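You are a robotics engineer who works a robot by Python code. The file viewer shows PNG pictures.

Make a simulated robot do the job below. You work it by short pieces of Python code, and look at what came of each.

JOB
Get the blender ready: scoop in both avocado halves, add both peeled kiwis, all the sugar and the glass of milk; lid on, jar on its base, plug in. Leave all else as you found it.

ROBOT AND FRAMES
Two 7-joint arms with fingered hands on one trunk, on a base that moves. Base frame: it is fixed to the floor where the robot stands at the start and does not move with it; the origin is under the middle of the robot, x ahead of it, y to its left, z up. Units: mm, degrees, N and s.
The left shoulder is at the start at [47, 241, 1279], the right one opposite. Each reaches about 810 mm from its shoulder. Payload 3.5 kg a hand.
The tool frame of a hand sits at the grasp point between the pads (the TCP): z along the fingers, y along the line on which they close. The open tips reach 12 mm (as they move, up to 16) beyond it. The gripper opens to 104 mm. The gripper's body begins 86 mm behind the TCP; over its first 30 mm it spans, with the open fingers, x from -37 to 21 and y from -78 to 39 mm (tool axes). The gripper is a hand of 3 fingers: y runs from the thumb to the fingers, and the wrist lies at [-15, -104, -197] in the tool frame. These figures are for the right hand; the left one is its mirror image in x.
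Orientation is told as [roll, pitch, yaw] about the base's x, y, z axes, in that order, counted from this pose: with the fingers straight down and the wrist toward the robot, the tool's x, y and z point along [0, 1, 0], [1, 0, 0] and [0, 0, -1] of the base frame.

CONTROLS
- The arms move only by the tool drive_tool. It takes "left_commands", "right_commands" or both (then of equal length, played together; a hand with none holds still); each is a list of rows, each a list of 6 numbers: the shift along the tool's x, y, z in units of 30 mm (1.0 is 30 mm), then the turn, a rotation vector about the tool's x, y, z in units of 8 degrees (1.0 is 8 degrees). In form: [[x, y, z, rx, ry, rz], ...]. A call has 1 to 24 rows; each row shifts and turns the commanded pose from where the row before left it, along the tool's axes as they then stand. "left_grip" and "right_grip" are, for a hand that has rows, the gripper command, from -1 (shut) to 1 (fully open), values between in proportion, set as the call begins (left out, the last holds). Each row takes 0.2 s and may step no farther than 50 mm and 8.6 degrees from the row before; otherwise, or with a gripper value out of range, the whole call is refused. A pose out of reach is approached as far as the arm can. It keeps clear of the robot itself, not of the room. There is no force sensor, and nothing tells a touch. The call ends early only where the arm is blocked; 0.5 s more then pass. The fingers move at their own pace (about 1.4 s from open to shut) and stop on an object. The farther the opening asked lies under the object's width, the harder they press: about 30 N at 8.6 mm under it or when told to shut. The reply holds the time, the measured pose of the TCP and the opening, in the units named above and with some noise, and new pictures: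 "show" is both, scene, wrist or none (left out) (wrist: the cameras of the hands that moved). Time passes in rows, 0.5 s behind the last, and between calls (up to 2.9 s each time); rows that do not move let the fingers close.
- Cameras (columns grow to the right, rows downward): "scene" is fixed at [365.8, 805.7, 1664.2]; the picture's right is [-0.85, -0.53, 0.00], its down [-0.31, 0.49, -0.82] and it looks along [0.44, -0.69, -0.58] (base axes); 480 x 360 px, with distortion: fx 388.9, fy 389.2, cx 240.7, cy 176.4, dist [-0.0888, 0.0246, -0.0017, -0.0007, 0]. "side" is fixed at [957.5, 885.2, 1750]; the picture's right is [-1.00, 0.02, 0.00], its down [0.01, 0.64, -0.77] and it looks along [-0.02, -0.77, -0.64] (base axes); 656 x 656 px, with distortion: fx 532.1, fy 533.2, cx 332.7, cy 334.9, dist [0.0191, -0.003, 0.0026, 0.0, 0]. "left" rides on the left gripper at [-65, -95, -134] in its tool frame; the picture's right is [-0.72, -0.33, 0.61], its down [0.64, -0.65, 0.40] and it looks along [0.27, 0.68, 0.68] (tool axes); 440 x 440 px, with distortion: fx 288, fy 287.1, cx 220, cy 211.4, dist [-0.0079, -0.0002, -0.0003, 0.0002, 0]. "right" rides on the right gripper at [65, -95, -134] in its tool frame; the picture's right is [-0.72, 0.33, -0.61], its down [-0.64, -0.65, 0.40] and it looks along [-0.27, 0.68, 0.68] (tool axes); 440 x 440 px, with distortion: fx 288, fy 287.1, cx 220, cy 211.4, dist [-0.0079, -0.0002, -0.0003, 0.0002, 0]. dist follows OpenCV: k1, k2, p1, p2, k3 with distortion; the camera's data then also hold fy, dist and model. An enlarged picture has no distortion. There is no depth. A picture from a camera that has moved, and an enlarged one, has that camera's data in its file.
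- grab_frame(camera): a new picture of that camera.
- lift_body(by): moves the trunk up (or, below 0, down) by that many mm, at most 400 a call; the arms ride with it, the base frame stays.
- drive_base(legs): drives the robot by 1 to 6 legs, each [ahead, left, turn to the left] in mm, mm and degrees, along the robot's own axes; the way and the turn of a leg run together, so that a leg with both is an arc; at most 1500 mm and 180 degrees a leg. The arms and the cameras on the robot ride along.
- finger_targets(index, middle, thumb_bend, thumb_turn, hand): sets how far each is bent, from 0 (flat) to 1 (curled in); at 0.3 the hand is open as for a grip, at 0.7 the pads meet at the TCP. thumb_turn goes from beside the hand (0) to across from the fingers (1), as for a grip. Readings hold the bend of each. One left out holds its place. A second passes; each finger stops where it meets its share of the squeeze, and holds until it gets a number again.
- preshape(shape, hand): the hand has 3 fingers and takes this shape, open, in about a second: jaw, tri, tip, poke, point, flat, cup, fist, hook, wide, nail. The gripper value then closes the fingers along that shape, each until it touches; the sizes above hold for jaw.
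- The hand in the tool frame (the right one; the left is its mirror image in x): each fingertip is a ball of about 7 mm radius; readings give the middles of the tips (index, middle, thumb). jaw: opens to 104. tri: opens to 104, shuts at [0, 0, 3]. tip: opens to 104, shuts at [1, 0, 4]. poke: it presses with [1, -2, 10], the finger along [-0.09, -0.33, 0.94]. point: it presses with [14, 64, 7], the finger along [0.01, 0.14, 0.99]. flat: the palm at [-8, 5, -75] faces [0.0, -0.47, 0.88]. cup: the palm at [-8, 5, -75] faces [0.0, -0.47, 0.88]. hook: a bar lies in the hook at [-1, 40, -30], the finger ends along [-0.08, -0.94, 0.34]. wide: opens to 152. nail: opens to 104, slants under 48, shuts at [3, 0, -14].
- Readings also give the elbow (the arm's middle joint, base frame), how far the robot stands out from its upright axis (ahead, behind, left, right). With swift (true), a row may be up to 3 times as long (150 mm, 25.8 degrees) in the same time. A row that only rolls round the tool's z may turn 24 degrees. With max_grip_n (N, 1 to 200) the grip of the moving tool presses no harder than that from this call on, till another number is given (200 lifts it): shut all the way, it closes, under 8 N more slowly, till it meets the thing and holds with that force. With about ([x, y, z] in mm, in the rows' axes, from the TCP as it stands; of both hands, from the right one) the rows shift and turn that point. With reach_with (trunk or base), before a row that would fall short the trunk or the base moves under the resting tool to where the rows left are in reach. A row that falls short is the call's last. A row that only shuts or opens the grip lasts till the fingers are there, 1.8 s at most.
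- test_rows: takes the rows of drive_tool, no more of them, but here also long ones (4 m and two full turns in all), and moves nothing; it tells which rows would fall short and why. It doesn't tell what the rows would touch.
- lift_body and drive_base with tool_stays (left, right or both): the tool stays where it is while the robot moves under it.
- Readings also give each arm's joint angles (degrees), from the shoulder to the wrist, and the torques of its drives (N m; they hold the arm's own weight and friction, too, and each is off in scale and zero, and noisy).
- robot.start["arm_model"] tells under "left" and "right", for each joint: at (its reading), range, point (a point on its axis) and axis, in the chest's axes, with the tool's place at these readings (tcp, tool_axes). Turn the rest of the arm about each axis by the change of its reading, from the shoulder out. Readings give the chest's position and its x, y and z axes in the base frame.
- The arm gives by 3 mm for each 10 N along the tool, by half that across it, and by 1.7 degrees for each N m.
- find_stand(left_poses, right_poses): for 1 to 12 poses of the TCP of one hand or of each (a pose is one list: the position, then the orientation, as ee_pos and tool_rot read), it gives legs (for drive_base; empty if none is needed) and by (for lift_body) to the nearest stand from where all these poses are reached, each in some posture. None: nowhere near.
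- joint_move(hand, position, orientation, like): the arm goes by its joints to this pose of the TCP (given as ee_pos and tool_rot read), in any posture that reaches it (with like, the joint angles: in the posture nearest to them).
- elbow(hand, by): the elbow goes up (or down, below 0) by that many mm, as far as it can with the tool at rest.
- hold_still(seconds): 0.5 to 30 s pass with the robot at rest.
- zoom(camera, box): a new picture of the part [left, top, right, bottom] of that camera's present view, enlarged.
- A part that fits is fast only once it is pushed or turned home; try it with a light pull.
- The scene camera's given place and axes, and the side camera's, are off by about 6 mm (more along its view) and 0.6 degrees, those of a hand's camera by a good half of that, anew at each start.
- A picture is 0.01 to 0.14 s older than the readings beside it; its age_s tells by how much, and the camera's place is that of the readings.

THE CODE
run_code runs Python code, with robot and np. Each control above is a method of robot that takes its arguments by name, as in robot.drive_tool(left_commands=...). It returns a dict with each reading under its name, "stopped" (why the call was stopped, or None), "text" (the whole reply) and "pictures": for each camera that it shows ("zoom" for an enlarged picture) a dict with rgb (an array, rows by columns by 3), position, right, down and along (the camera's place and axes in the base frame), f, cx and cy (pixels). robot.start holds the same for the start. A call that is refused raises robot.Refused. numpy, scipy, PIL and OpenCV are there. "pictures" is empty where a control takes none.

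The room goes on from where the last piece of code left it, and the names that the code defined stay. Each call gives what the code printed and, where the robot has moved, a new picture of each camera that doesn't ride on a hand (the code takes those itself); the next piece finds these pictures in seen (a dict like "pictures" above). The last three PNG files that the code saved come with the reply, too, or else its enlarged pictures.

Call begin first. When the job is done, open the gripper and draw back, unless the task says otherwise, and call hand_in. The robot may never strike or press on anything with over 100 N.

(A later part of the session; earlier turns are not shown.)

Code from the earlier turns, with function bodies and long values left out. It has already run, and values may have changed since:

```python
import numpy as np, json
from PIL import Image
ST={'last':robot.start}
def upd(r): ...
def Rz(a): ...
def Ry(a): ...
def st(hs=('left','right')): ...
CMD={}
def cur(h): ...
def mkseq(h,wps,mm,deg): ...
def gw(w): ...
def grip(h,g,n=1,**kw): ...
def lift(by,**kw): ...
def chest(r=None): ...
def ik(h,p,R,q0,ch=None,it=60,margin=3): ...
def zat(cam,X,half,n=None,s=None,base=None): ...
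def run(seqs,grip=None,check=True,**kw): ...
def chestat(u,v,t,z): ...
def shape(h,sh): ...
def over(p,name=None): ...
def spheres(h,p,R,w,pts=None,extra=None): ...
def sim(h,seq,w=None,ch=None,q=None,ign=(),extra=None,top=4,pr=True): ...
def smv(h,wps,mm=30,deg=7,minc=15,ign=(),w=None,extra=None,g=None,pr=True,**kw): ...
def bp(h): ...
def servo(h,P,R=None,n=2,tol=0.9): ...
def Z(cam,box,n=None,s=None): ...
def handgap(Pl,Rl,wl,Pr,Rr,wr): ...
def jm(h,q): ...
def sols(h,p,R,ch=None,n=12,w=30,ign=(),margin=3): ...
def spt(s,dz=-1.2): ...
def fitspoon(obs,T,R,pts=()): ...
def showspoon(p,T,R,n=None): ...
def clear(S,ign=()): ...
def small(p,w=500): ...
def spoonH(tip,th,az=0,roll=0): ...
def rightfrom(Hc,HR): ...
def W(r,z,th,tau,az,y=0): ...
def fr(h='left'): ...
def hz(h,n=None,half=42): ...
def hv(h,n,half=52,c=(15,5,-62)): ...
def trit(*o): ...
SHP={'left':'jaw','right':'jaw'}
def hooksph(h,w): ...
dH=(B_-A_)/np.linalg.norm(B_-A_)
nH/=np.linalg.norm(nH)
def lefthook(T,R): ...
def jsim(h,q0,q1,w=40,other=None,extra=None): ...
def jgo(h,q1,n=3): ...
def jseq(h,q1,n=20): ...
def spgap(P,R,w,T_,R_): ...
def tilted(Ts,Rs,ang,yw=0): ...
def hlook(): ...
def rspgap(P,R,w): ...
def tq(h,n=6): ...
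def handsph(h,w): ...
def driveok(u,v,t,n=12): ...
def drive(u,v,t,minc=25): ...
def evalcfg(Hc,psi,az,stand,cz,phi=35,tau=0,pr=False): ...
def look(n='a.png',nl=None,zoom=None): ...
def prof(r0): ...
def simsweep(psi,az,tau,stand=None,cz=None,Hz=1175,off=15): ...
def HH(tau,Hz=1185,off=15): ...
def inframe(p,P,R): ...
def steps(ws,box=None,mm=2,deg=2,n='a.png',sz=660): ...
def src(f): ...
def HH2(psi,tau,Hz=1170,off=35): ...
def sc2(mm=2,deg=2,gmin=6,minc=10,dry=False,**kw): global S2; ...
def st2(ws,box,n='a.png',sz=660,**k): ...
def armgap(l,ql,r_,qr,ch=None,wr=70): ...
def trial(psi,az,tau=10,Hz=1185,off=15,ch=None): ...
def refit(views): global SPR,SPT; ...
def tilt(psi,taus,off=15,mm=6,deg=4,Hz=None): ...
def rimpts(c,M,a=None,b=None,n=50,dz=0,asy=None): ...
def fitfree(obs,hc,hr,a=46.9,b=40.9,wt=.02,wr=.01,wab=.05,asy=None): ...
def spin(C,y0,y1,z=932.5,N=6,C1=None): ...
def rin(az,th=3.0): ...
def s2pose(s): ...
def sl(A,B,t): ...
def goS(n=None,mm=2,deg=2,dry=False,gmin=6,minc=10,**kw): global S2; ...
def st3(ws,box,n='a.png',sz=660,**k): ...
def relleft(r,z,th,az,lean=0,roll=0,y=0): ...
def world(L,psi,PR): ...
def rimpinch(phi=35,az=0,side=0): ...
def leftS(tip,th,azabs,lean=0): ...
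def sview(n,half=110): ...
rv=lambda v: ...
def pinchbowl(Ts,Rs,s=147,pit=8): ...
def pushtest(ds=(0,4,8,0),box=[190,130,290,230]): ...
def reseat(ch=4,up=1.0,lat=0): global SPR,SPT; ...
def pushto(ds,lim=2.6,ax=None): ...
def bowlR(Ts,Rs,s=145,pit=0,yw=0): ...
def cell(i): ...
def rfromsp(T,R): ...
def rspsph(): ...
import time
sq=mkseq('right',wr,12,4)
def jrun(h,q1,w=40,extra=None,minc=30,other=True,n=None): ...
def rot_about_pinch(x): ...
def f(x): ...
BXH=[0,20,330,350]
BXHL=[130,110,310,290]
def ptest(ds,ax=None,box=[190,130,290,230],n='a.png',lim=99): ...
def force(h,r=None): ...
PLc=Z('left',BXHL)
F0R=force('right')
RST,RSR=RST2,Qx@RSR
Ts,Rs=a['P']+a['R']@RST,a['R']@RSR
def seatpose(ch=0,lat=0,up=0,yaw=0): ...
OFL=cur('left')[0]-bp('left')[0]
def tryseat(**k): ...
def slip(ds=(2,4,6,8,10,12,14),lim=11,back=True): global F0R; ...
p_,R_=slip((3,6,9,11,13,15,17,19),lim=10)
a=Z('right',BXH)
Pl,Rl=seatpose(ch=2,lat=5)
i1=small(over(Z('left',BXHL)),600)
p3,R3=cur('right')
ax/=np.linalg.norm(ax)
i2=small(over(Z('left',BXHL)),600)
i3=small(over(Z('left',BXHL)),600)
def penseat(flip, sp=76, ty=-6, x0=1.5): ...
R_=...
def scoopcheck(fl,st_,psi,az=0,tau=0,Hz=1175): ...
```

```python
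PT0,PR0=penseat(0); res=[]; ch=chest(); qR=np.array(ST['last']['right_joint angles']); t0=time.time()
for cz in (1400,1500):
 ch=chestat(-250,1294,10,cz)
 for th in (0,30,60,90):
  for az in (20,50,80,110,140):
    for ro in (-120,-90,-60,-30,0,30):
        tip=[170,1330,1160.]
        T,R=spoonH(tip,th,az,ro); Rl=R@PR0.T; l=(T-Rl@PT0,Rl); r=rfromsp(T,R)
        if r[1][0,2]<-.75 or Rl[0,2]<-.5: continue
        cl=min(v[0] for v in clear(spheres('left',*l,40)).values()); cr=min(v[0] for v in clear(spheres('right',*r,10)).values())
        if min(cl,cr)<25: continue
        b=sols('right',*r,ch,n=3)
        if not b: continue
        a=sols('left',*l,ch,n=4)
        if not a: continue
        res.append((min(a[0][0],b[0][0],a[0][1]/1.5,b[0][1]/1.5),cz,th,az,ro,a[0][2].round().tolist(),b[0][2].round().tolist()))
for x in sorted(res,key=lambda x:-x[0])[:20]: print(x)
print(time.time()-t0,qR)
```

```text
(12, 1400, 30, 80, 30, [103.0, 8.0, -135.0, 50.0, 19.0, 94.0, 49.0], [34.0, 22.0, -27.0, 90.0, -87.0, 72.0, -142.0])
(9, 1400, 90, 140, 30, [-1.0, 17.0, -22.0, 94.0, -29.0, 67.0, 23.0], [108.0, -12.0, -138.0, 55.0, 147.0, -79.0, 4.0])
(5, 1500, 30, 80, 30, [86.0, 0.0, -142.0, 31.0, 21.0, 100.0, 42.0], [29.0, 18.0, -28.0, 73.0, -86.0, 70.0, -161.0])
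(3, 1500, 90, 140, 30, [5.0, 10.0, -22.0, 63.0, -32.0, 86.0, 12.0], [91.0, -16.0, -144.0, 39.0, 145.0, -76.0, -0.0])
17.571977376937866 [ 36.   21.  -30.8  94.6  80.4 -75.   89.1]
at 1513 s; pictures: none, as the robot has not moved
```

```python
for st_ in ((-257,1157,0,1400),(-257,1157,0,1480),(-257,1100,0,1450),(-257,1230,-15,1450)):
    for psi,az in ((90,0),(100,0),(110,-10)): print(st_,psi,az,scoopcheck(1,st_,psi,az,tau=18), [x[0] for x in sols('right',*rightfrom(*HH2(psi,18,1175,15)),chestat(*st_),n=4)[:1]])
PT1_,PR1_=penseat(1); res=[]
for cz in (1400,1500):
 ch=chestat(-250,1294,10,cz)
 for th in (0,20,40,60):
  for az in (0,20,40,60):
    for ro in (-20,0,20):
        tip=[180,1340,1150.]
        T,R=spoonH(tip,th,az,ro); Rl=R@PR1_.T; l=(T-Rl@PT1_,Rl); r=rfromsp(T,R)
        b=sols('right',*r,ch,n=3)
        if not b: continue
        a=sols('left',*l,ch,n=4)
        if not a: continue
        res.append((min(a[0][0],b[0][0],a[0][1]/1.5,b[0][1]/1.5),cz,th,az,ro,a[0][2].round().tolist(),b[0][2].round().tolist()))
for x in sorted(res,key=lambda x:-x[0])[:10]: print(x)
```

```text
(-257, 1157, 0, 1400) 90 0 ([21, 19, 30, 43, 50, 51], [68.0, 32.0, -73.0, 60.0, -51.0, 64.0, -81.0]) [30]
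(-257, 1157, 0, 1400) 100 0 ([20, 17, 30, 47, 61, 62], [64.0, 39.0, -72.0, 78.0, -59.0, 49.0, -66.0]) [42]
(-257, 1157, 0, 1400) 110 -10 ([20, 18, 31, 48, 60, 63], [63.0, 40.0, -70.0, 79.0, -62.0, 48.0, -66.0]) [48]
(-257, 1157, 0, 1480) 90 0 ([28, 26, 37, 48, 50, 39], [61.0, 22.0, -71.0, 41.0, -51.0, 67.0, -95.0]) [30]
(-257, 1157, 0, 1480) 100 0 ([26, 23, 36, 53, 58, 55], [55.0, 32.0, -68.0, 64.0, -58.0, 51.0, -79.0]) [31]
(-257, 1157, 0, 1480) 110 -10 ([26, 23, 37, 54, 59, 56], [54.0, 33.0, -67.0, 66.0, -61.0, 49.0, -79.0]) [3]
(-257, 1100, 0, 1450) 90 0 ([26, 24, 34, 44, 47, 44], [65.0, 31.0, -73.0, 46.0, -47.0, 71.0, -95.0]) [21]
(-257, 1100, 0, 1450) 100 0 ([25, 22, 35, 50, 60, 61], [59.0, 41.0, -71.0, 67.0, -52.0, 54.0, -81.0]) [38]
(-257, 1100, 0, 1450) 110 -10 ([25, 23, 35, 52, 62, 63], [58.0, 41.0, -69.0, 69.0, -54.0, 52.0, -82.0]) [40]
(-257, 1230, -15, 1450) 90 0 ([23, 21, 34, 52, 62, 67], [56.0, 46.0, -70.0, 76.0, -53.0, 48.0, -76.0]) [27]
(-257, 1230, -15, 1450) 100 0 ([22, 19, 34, 49, 50, 54], [54.0, 52.0, -72.0, 90.0, -64.0, 32.0, -60.0]) [36]
(-257, 1230, -15, 1450) 110 -10 ([23, 20, 35, 47, 48, 53], [55.0, 52.0, -74.0, 91.0, -66.0, 29.0, -59.0]) [9]
(42, 1400, 40, 60, 20, [101.0, 19.0, -104.0, 71.0, -57.0, 73.0, -103.0], [54.0, 40.0, -66.0, 94.0, -73.0, 42.0, -124.0])
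(33, 1400, 20, 40, 20, [104.0, 10.0, -99.0, 73.0, -75.0, 81.0, -107.0], [70.0, 49.0, -104.0, 109.0, 106.0, 16.0, 60.0])
(32, 1500, 40, 60, 20, [86.0, 18.0, -100.0, 65.0, -67.0, 69.0, -106.0], [28.0, 19.0, -30.0, 78.0, -96.0, 63.0, -140.0])
(31, 1500, 20, 40, 20, [88.0, 9.0, -95.0, 71.0, -89.0, 78.0, -107.0], [65.0, 38.0, -116.0, 90.0, 83.0, 30.0, 83.0])
(30, 1400, 60, 60, 20, [84.0, 18.0, -88.0, 50.0, -53.0, 85.0, -118.0], [77.0, 36.0, -90.0, 90.0, -68.0, 47.0, -107.0])
(29, 1400, 60, 60, 0, [94.0, 12.0, -114.0, 44.0, -31.0, 86.0, -108.0], [64.0, 26.0, -71.0, 66.0, -57.0, 72.0, -126.0])
(29, 1500, 0, 0, 0, [82.0, 10.0, -86.0, 92.0, -117.0, 86.0, -108.0], [50.0, 34.0, -112.0, 89.0, 97.0, 60.0, 53.0])
(29, 1500, 0, 20, 20, [82.0, 10.0, -86.0, 92.0, -117.0, 86.0, -108.0], [50.0, 34.0, -112.0, 89.0, 97.0, 60.0, 53.0])
(27, 1400, 40, 60, 0, [109.0, 13.0, -119.0, 66.0, 137.0, -75.0, 90.0], [42.0, 15.0, -29.0, 69.0, -82.0, 84.0, -138.0])
(26, 1400, 0, 0, 0, [98.0, 10.0, -86.0, 92.0, -102.0, 89.0, -108.0], [59.0, 44.0, -107.0, 112.0, 109.0, 54.0, 37.0])
at 1513 s; pictures: none, as the robot has not moved
```

```python
grip('right',-1,1,max_grip_n=12); grip('left',-0.2,6); SHP['left']='hook'
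P,R=cur('left')
smv('left',[(P+R@(-nH*3-dH*10),R),(P+R@(-nH*6-dH*60),R),(P+R@(-nH*6-dH*135),R)],6,3,w=16)
shape('left','jaw'); SHP['left']='jaw'; grip('left',gw(50),3)
PT1_,PR1_=penseat(1,sp=82,ty=1)
Th,Rh=spoonH([170,1345,1150.],35,52,20); rH=rfromsp(Th,Rh); Rl=Rh@PR1_.T; Pl=Th-Rl@PT1_
sim('right',mkseq('right',[rH],10,4),w=0,extra=rspsph())
for d in (0,110): print([(x[0],x[1],x[2].round().tolist()) for x in sols('left',Pl-Rl[:,2]*d,Rl,n=8)[:3]])
st(); a=Z('right',[0,70,320,390]); showspoon(a,a['P']+a['R']@RST,a['R']@RSR,'a.png'); print(Pl,Rl[:,2])
```

```text
left ikerr 0.3 q [  47.7    3.1  -15.1   44.7  -42.8   56.9 -102.7] elb [ -31.6 1590.6 1212. ] [('rack0', (84, 2, 43)), ('rack1', (90, 2, 38)), ('rack2', (93, 10, 38)), ('rack3', (98, 12, 38))]
  dev left [0.6 4.3 2. ] 0.5
  dev left [0.4 4.4 1.9] 0.4
right ikerr 0.3 q [ 24.8  24.8 -26.9 103.3  76.1 -59.   63.3] elb [ -28.6  977.3 1153.8] [('jhandle', (61, 7, 10)), ('jar', (79, 7, 33)), ('glassA', (132, 4, 59)), ('spout', (134, 7, 38))]
[(40, 346, [103.0, 17.0, -103.0, 76.0, -66.0, 74.0, -101.0]), (35, 346, [97.0, 18.0, -93.0, 76.0, -74.0, 80.0, -98.0]), (29, 347, [112.0, 14.0, -118.0, 76.0, -52.0, 65.0, -106.0])]
[(30, 331, [113.0, 10.0, -116.0, 49.0, 134.0, -83.0, 57.0]), (27, 331, [108.0, 11.0, -103.0, 49.0, -59.0, 88.0, -119.0]), (22, 331, [102.0, 12.0, -89.0, 49.0, -71.0, 93.0, -117.0])]
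t 1523.8 base [-249.9 1294.     9.9] chest [-242.  1300.3 1400.5] trunk [-494.0, 260.0]
left [ 377.6 1484.7 1316.5] rpy [172.3  24.3 -56.8] w 50.2 jaw q [  47.7    3.2  -14.8   44.6  -42.5   57.2 -102.9] elb [ -35.1 1591.2 1211.7]
right [ 185.1 1376.7 1180.3] rpy [85.1 55.3 25.6] w 0.0 jaw q [ 35.8  21.1 -30.8  94.9  80.3 -75.   89.2] elb [  11.7 1005.1 1177. ]
[ 199.5 1382.5 1225. ] [-0.5 -0.5 -0.7]
at 1524 s; pictures: scene, side, a.png
```

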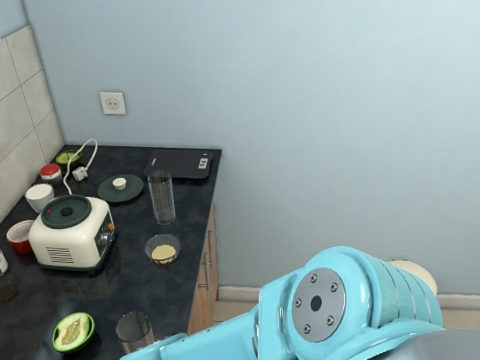

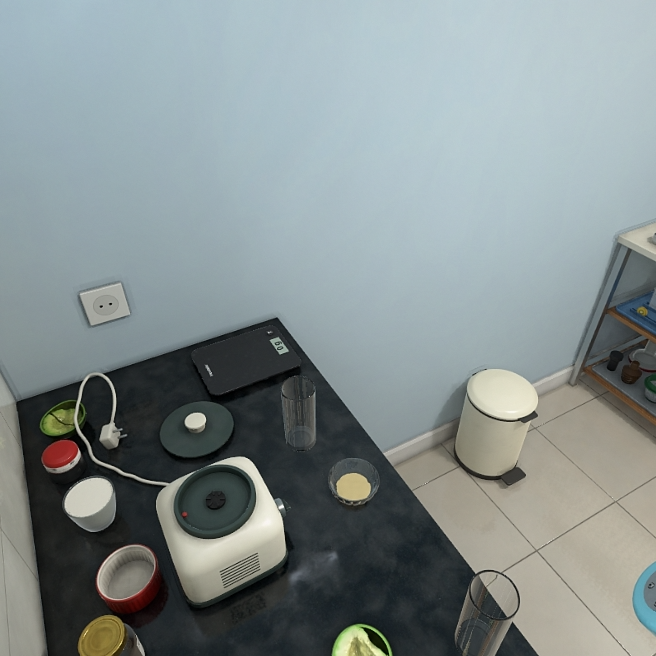

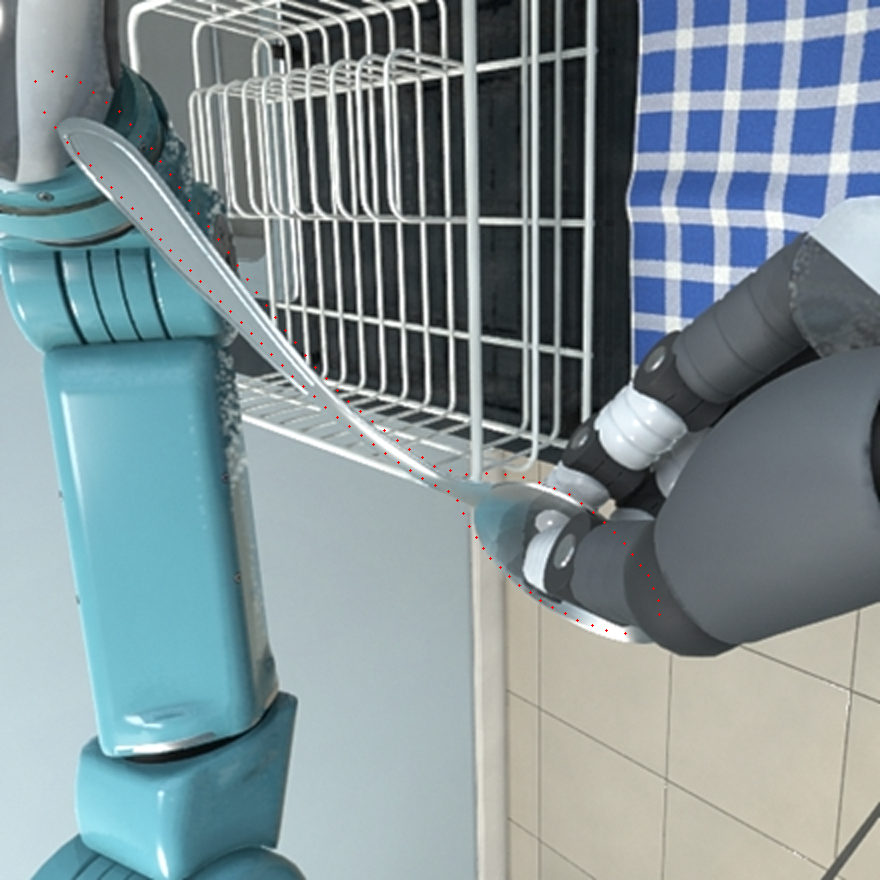

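```python
CMD.pop('left',None)
Pl0=Pl-Rl[:,2]*135+[-20,0,0]; qB=ik('left',Pl0,Rl,np.array([105,11,-100,55,-62,86,-115.]))[0]; print(qB)
P,R=cur('left'); smv('left',[(P+[-30,0,60],R)],15,5,w=50,pr=False)
jrun('left',qB,w=50); st(['left'])
sq=mkseq('right',[rH],8,3); SL=spheres('left',*cur('left'),50)
print(min((np.linalg.norm(spheres('right',p_,r_,0,extra=rspsph())[:,None,:3]-SL[None,:,:3],axis=2)-spheres('right',p_,r_,0,extra=rspsph())[:,3:4]-SL[None,:,3]).min() for p_,r_ in sq))
```

```text
[ 108.3   14.3  -99.2   50.9  -61.1   90.8 -118.4]
  dev left [-3.3 -2.4  0.4] 0.2
left ikerr 0.0 q [  95.5   12.9  -68.2   50.9  -88.1  103.8 -114.8] elb [  22.8 1633.  1432.4] [('rack0', (142, 0, 46)), ('rack1', (153, 0, 45)), ('rackb0', (156, 0, 46)), ('rack2', (163, 0, 44))]
other -6 end [ 247.4 1453.7 1317.3]
Traceback (most recent call last):
  File "code360", line 4, in <module>
    jrun('left',qB,w=50); st(['left'])
    ~~~~^^^^^^^^^^^^^^^^
  File "code337", line 13, in jrun
    if b[0][1][0]<minc or mg<20 or e>3: raise RuntimeError('jrun')
                                        ^^^^^^^^^^^^^^^^^^^^^^^^^^
RuntimeError: jrun
at 1525 s; pictures: scene, side
```

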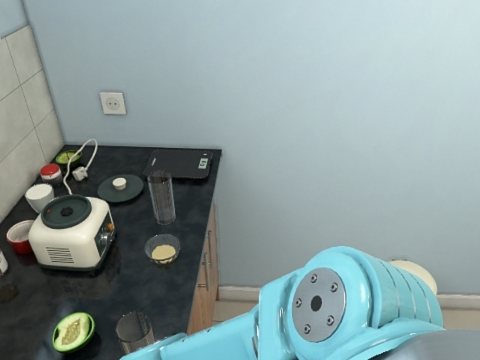

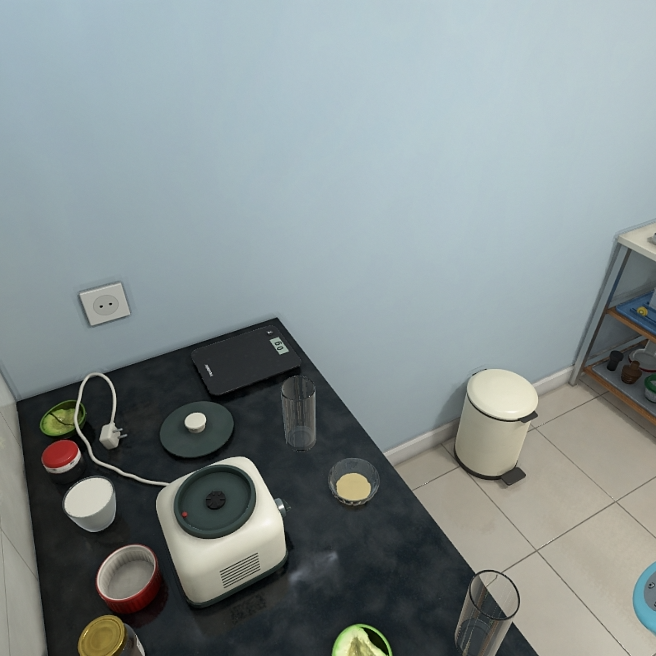

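```python
smv('right',[rH],8,3,w=0,extra=rspsph())
Pl0=Pl-Rl[:,2]*135+[-20,0,10]; qB=ik('left',Pl0,Rl,np.array([105,11,-100,55,-62,86,-115.]))[0]
jrun('left',qB,w=50); st()
a=Z('right',[0,70,320,390]); Ts,Rs=a['P']+a['R']@RST,a['R']@RSR; showspoon(a,Ts,Rs,'a.png'); PRa=a
PLc=zat('left',Ts+Rs@spt(70),90); showspoon(PLc,Ts,Rs,'b.png');
```

```text
right ikerr 0.2 q [ 24.8  24.8 -26.9 103.3  76.2 -59.   63.2] elb [ -28.6  977.4 1153.9] [('jhandle', (61, 9, 10)), ('jar', (79, 9, 33)), ('glassA', (132, 6, 59)), ('spout', (134, 9, 38))]
left ikerr 0.0 q [  96.7   12.3  -67.9   49.6  -87.9  104.8 -115.1] elb [  23.  1629.9 1438.5] [('rack0', (142, 0, 46)), ('rack1', (152, 0, 45)), ('rackb0', (156, 0, 46)), ('rack2', (163, 0, 44))]
other 11 end [ 247.5 1453.6 1327.2]
Traceback (most recent call last):
  File "code361", line 3, in <module>
    jrun('left',qB,w=50); st()
    ~~~~^^^^^^^^^^^^^^^^
  File "code337", line 13, in jrun
    if b[0][1][0]<minc or mg<20 or e>3: raise RuntimeError('jrun')
                                        ^^^^^^^^^^^^^^^^^^^^^^^^^^
RuntimeError: jrun
at 1528 s; pictures: scene, side
```

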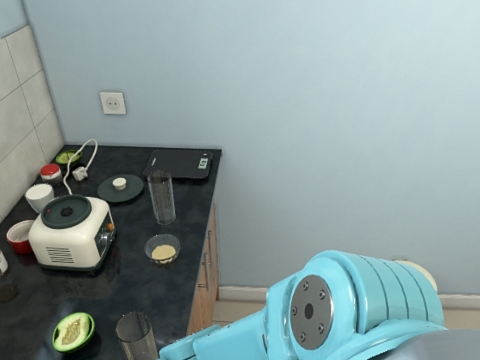

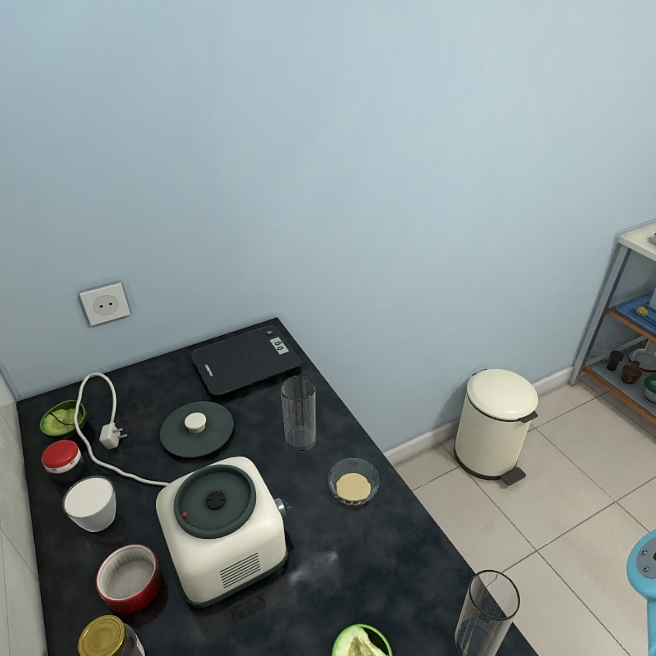

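```python
lift(70,tool_stays='right')
Pl0=Pl-Rl[:,2]*135+[-25,0,30]; qB=ik('left',Pl0,Rl,np.array([95,15,-100,55,-62,80,-112.]))[0]; print(qB)
jrun('left',qB,w=50); st()
a=Z('right',[0,70,320,390]); Ts,Rs=a['P']+a['R']@RST,a['R']@RSR; showspoon(a,Ts,Rs,'a.png'); PRa=a
PLc=zat('left',Ts+Rs@spt(70),90); showspoon(PLc,Ts,Rs,'b.png');
```

```text
[ 103.8   16.3  -99.2   55.1  -63.5   86.8 -117.4]
left ikerr 0.0 q [  90.3   14.9  -68.8   55.1  -89.5  100.5 -114.1] elb [  16.4 1641.7 1477. ] [('rack0', (213, 0, 46)), ('rack1', (222, 0, 45)), ('rackb0', (223, 0, 46)), ('rack2', (232, 0, 44))]
other 26 end [ 242.5 1453.6 1347.2]
t 1536.4 base [-249.9 1294.     9.9] chest [-246.8 1298.6 1468.2] trunk [-564.0, 190.0]
left [ 243.3 1452.  1349.2] rpy [-15.9  44.7  24.2] w 50.2 jaw q [  90.8   14.6  -69.3   54.2  -89.1  100.5 -114.3] elb [  16.2 1639.4 1483.4]
right [ 185.7 1358.5 1168.6] rpy [79.2 26.3 21.7] w 0.0 jaw q [ 20.5  22.2 -28.   92.9  79.6 -54.1  49.6] elb [ -49.1  983.7 1209.8]
at 1536 s; pictures: scene, side, a.png, b.png
```

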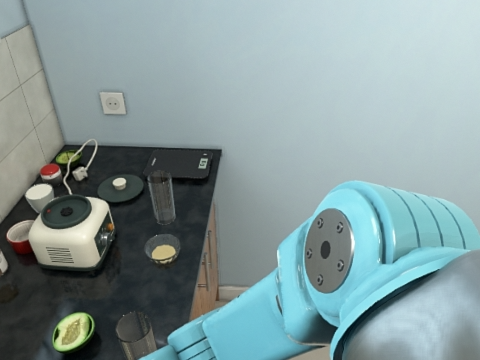

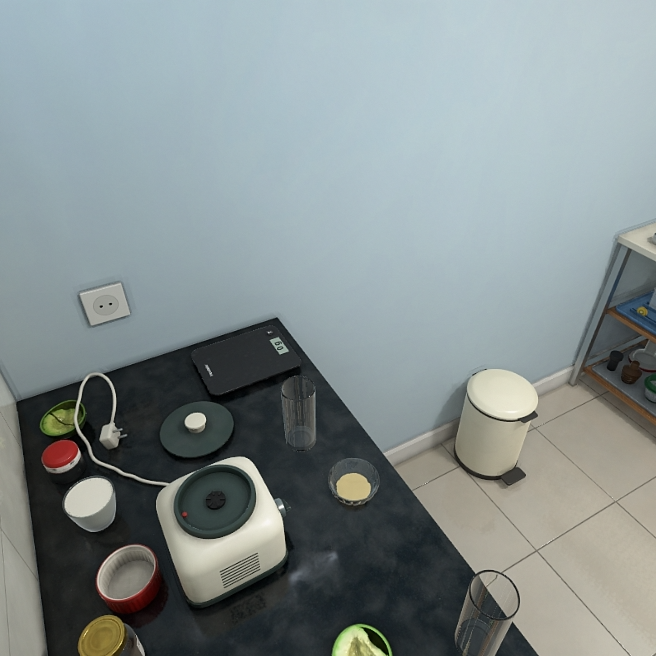

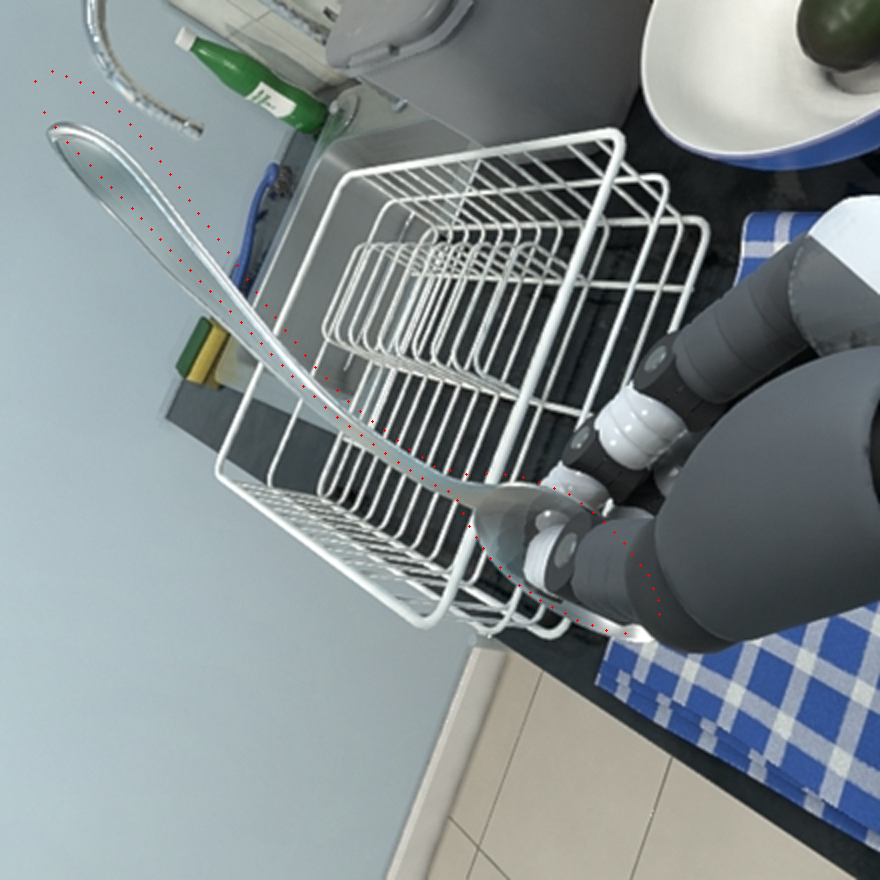

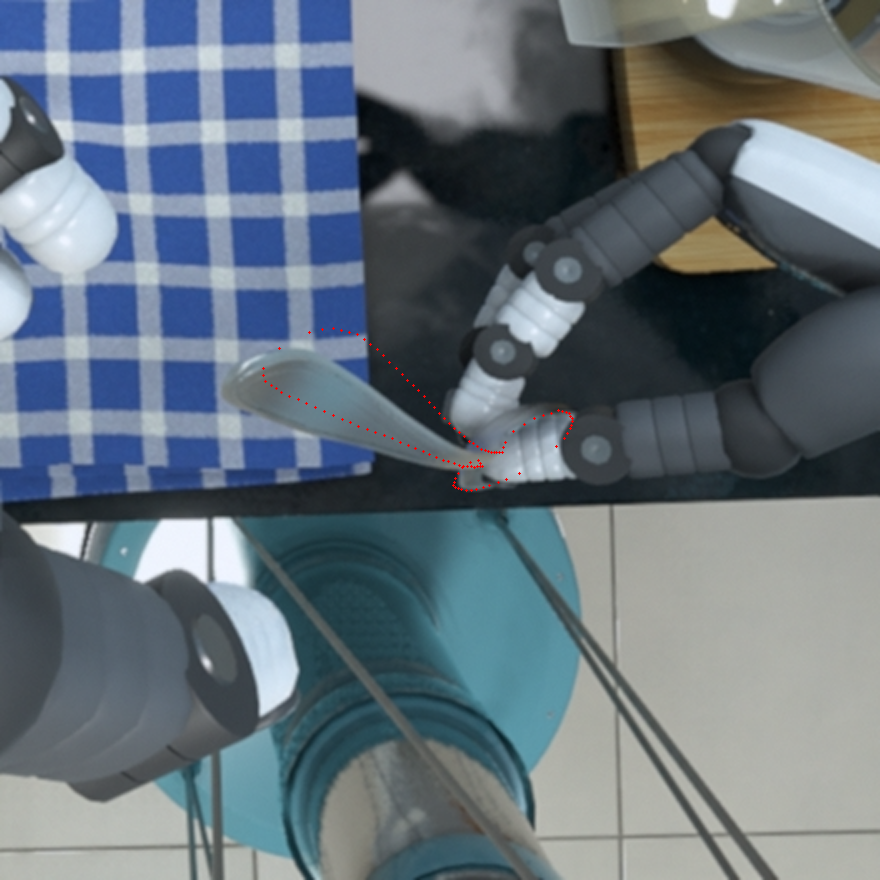

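```python
Q1=np.array([(52,148),(85,185),(130,235),(180,288),(230,335),(280,380),(335,422),(400,468),(450,497),(75,122),(115,147),(155,190),(205,250),(260,318),(320,385),(380,434),(440,472),(485,484),(520,484),(560,494),(595,513),(473,522),(488,555),(518,583),(570,618),(625,641)],float)
Q2=np.array([(232,368),(265,352),(300,349),(340,365),(400,405),(450,440),(240,408),(290,426),(350,444),(410,460),(450,468),(540,405),(572,415),(480,487),(460,483)],float)
Ts,Rs,e=fitspoon([(PRa,Q1),(PLc,Q2)],Ts,Rs,pts=[(PRa,0,49,130),(PLc,0,224,392),(PRa,118,474,493)]); print(e)
RST,RSR=PRa['R'].T@(Ts-PRa['P']),PRa['R'].T@Rs; print(RST,'TCP in spoon',RSR.T@-RST)
Image.fromarray(np.hstack([small(showspoon(PRa,Ts,Rs),660),small(showspoon(PLc,Ts,Rs),660)])).save('a.png')
Rl=Rs@PR1_.T; Pl=Ts-Rl@PT1_; print([(PT1_+PR1_@spt(s)).round(1).tolist() for s in (0,18,50,82,118,167)])
wl=[(Pl-Rl[:,2]*110,Rl),(Pl-Rl[:,2]*14,Rl)]
print([spgap(*x,50,Ts,Rs) for x in mkseq('left',wl,12,5)],handgap(Pl,Rl,50,PRa['P'],PRa['R'],2))
smv('left',wl,8,3,w=50); servo('left',wl[1][0],n=1)
PRa=Z('right',BXH); PLc=Z('left',[80,80,400,400])
Image.fromarray(np.hstack([showspoon(PRa,Ts,Rs),showspoon(PLc,Ts,Rs)])).save('b.png')
```

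```text
1.1731399497621395
[137.   15.4  27.1] TCP in spoon [140.5  -0.4   1.8]
[[1.5, -4.1, -79.7], [1.5, -0.7, -62.0], [1.5, -0.8, -29.2], [1.5, -0.5, 3.5], [1.5, 12.5, 37.5], [1.5, 23.1, 85.3]]
[(47.1, 19), (41.7, 19), (38.2, 19), (37.0, 9), (31.1, 32), (23.7, 32), (19.7, 32), (19.6, 31), (19.9, 29), (18.7, 27), (17.5, 25), (14.0, 24), (8.5, 33)] (30.9, (np.int64(9), np.int64(7)))
left ikerr 0.2 q [ 75.1  19.7 -71.9  76.  -94.1  85.4 -98.9] elb [  -1.  1663.  1398.5] [('jhandle', (166, 18, 9)), ('jar', (200, 18, 9)), ('rack3', (226, 18, 13)), ('rack2', (228, 18, 13))]
at [ 203.8 1392.6 1232.4] err [ 0.  -0.6  0. ]
at 1541 s; pictures: scene, side, a.png, b.png
```

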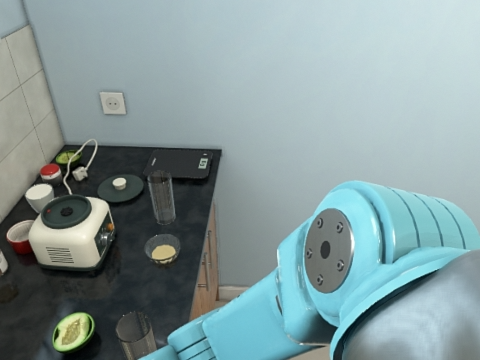

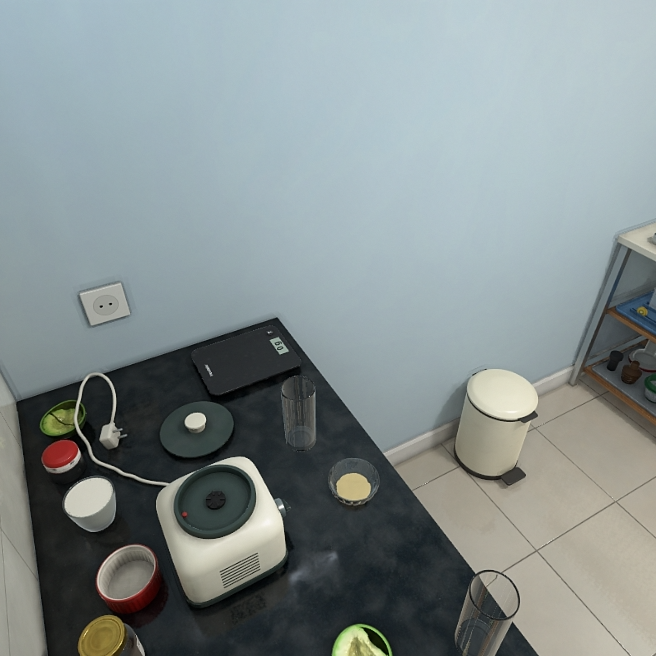

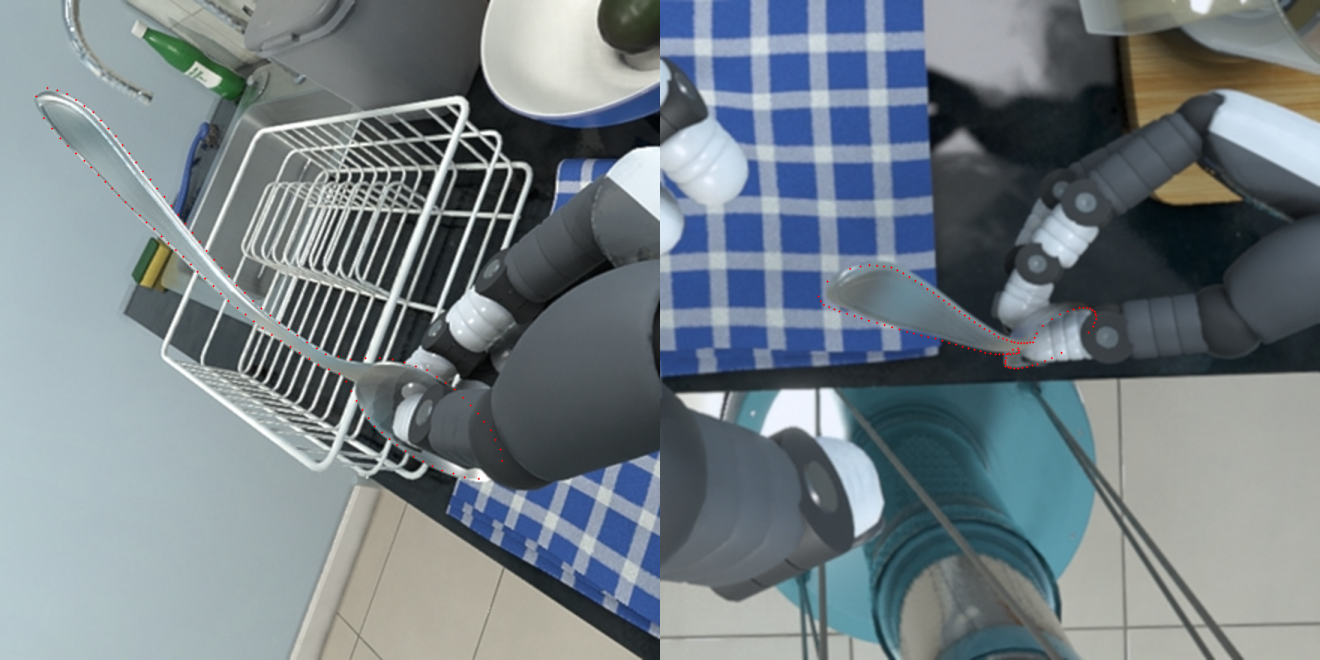

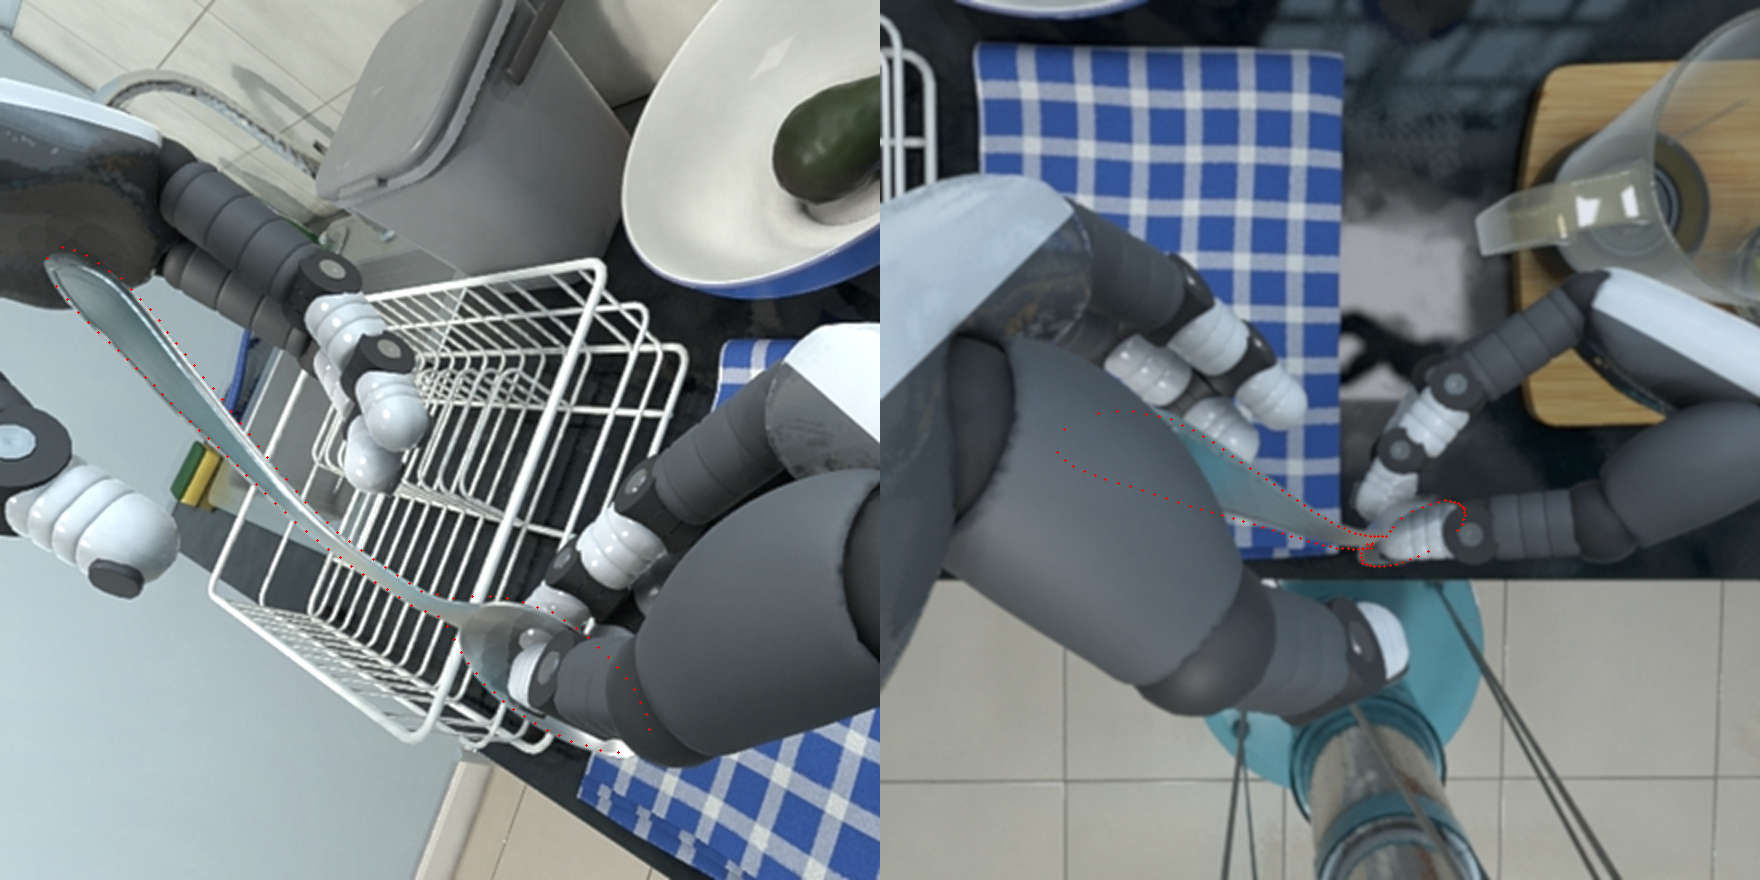

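```python
grip('left',gw(14),5,max_grip_n=12); fr('left')
F0R=force('right'); P,R=cur('left'); ims=[]
for d in (5,9,12,14,16,18,20,22,24):
    run({'left':[(P+R[:,2]*d,R)]*2},check=False); F=R.T@(force('right')-F0R); b=bp('left'); print(d,F.round(1),(b[1].T@(Ts-b[0])).round(1))
    if d in (9,14): ims.append(small(showspoon(Z('right',[0,0,330,330]),Ts,Rs),600))
    if F[2]<-2: break
ims.append(small(showspoon(Z('right',[0,0,330,330]),Ts,Rs),600)); Image.fromarray(np.hstack(ims)).save('a.png')
```

```text
12.8 [[-5.5, 14.1, 4.3], [10.1, 14.1, 4.6], [-0.4, -15.5, 2.3]] [0.65, 0.65, 0.65, 1.0]
5 [ 0.3  0.2 -0.1] [  2.4  -4.3 -71.2]
9 [0.  1.  0.1] [  2.6  -3.  -75.6]
12 [-0.2 -0.2 -0.2] [  2.3  -4.  -77.5]
14 [ 0.6  0.6 -0.4] [  2.1  -4.1 -80.7]
16 [-0.6  0.3  0.2] [  2.1  -4.3 -81.7]
18 [0.  0.4 0.1] [  2.4  -5.  -84.5]
20 [-0.   0.2 -0.1] [  2.4  -4.3 -86.2]
22 [-0.6 -0.3  0.2] [  2.2  -3.8 -88. ]
24 [-0.4  0.1  0. ] [  1.9  -4.9 -90.4]
at 1548 s; pictures: scene, side, a.png
```

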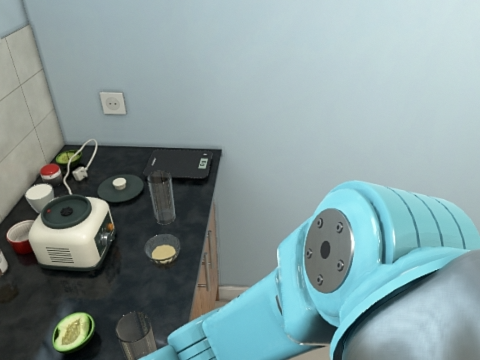

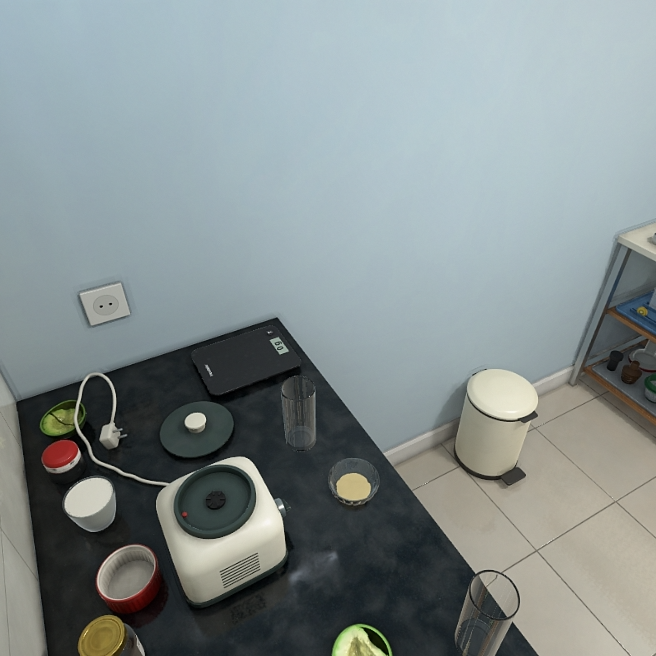

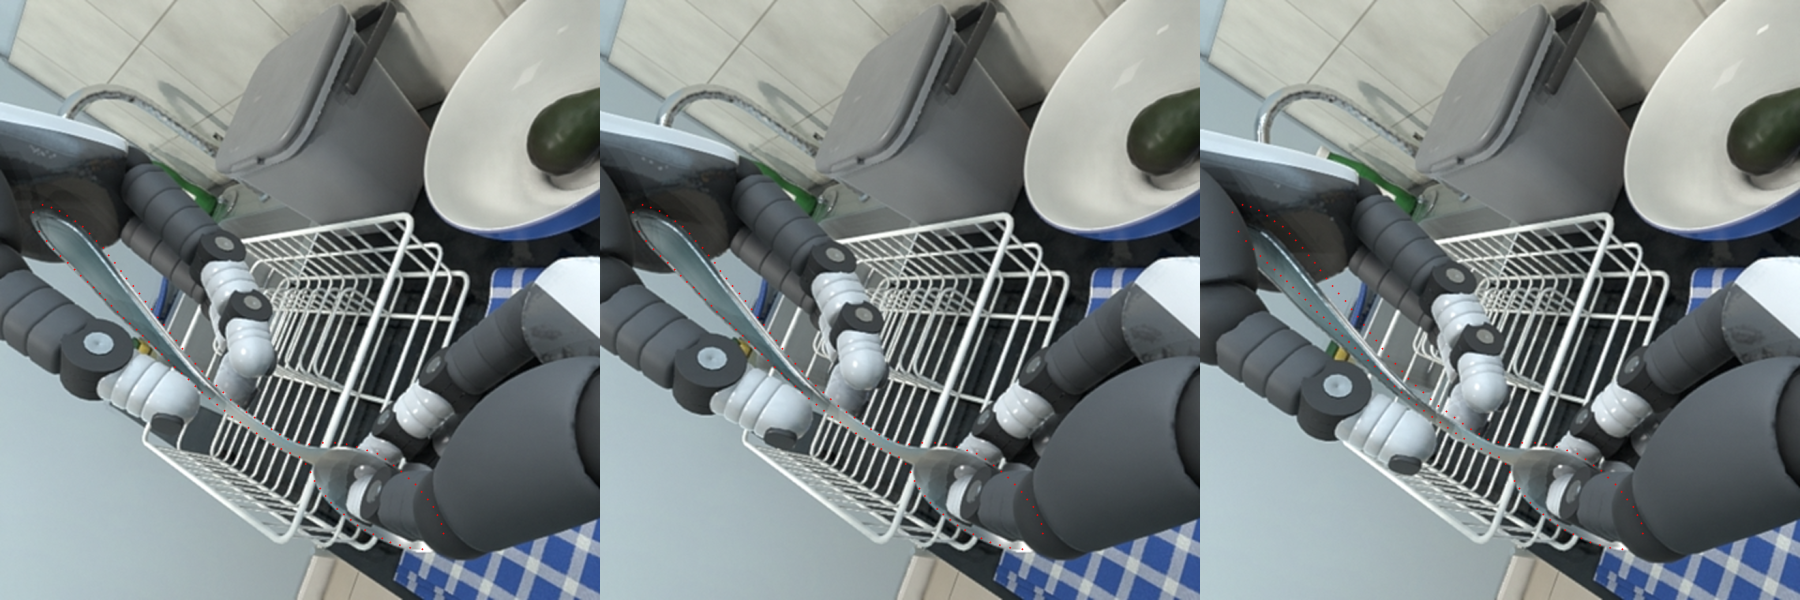

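```python
ims=[]
for d in (26,28,30,32,34,36):
    run({'left':[(P+R[:,2]*d,R)]*2},check=False); F=R.T@(force('right')-F0R); b=bp('left'); print(d,F.round(1),(b[1].T@(Ts-b[0])).round(1),ST['last']['left_fingertips'],ST['last']['right_fingertips'])
    if d in (28,32): ims.append(small(showspoon(Z('right',[0,0,330,330]),Ts,Rs),600))
    if F[2]<-3: break
ims.append(small(showspoon(Z('right',[0,0,330,330]),Ts,Rs),600)); Image.fromarray(np.hstack(ims)).save('a.png'); showspoon(Z('left',[80,80,400,400]),Ts,Rs,'b.png');
```

```text
26 [ 0.5  0.1 -0.6] [  1.3  -3.7 -92.5] [[-5.5, 14.1, 4.3], [10.1, 14.1, 4.6], [-0.4, -15.5, 2.3]] [[6.1, 5.6, 3.7], [-10.7, 4.0, 3.6], [0.0, -6.1, 1.8]]
28 [-0.2  0.2 -0.5] [  2.7  -3.9 -93.9] [[-5.5, 14.1, 4.3], [10.1, 14.1, 4.6], [-0.4, -15.5, 2.3]] [[5.8, 5.4, 2.5], [-10.7, 4.0, 3.6], [0.0, -6.1, 1.8]]
30 [-0.3 -0.2 -0.3] [  2.2  -3.8 -95.9] [[-5.5, 14.1, 4.3], [10.1, 14.1, 4.6], [-0.4, -15.5, 2.3]] [[5.8, 5.4, 2.5], [-10.7, 4.0, 3.6], [0.0, -6.1, 1.8]]
32 [ 0.1  0.5 -0.6] [  1.7  -4.8 -98. ] [[-5.5, 14.1, 4.3], [10.1, 14.1, 4.6], [-0.4, -15.5, 2.3]] [[5.8, 5.4, 2.5], [-10.7, 4.0, 3.6], [0.0, -6.1, 1.8]]
  dev left [1.1 1.  3. ] 0.2
34 [-0.2 -0.3 -0.8] [  2.4  -2.8 -99.3] [[-5.5, 14.1, 4.3], [10.1, 14.1, 4.6], [-0.4, -15.5, 2.3]] [[5.8, 5.4, 2.5], [-10.7, 4.0, 3.6], [0.0, -6.1, 1.8]]
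  dev left [1.5 1.6 2.3] 0.2
36 [-0.1 -0.2 -1.9] [   2.2   -3.8 -100.4] [[-5.5, 14.1, 4.3], [10.1, 14.1, 4.6], [-0.4, -15.5, 2.3]] [[5.8, 5.4, 2.5], [-10.7, 4.0, 3.6], [0.0, -6.1, 1.8]]
at 1551 s; pictures: scene, side, a.png, b.png
```

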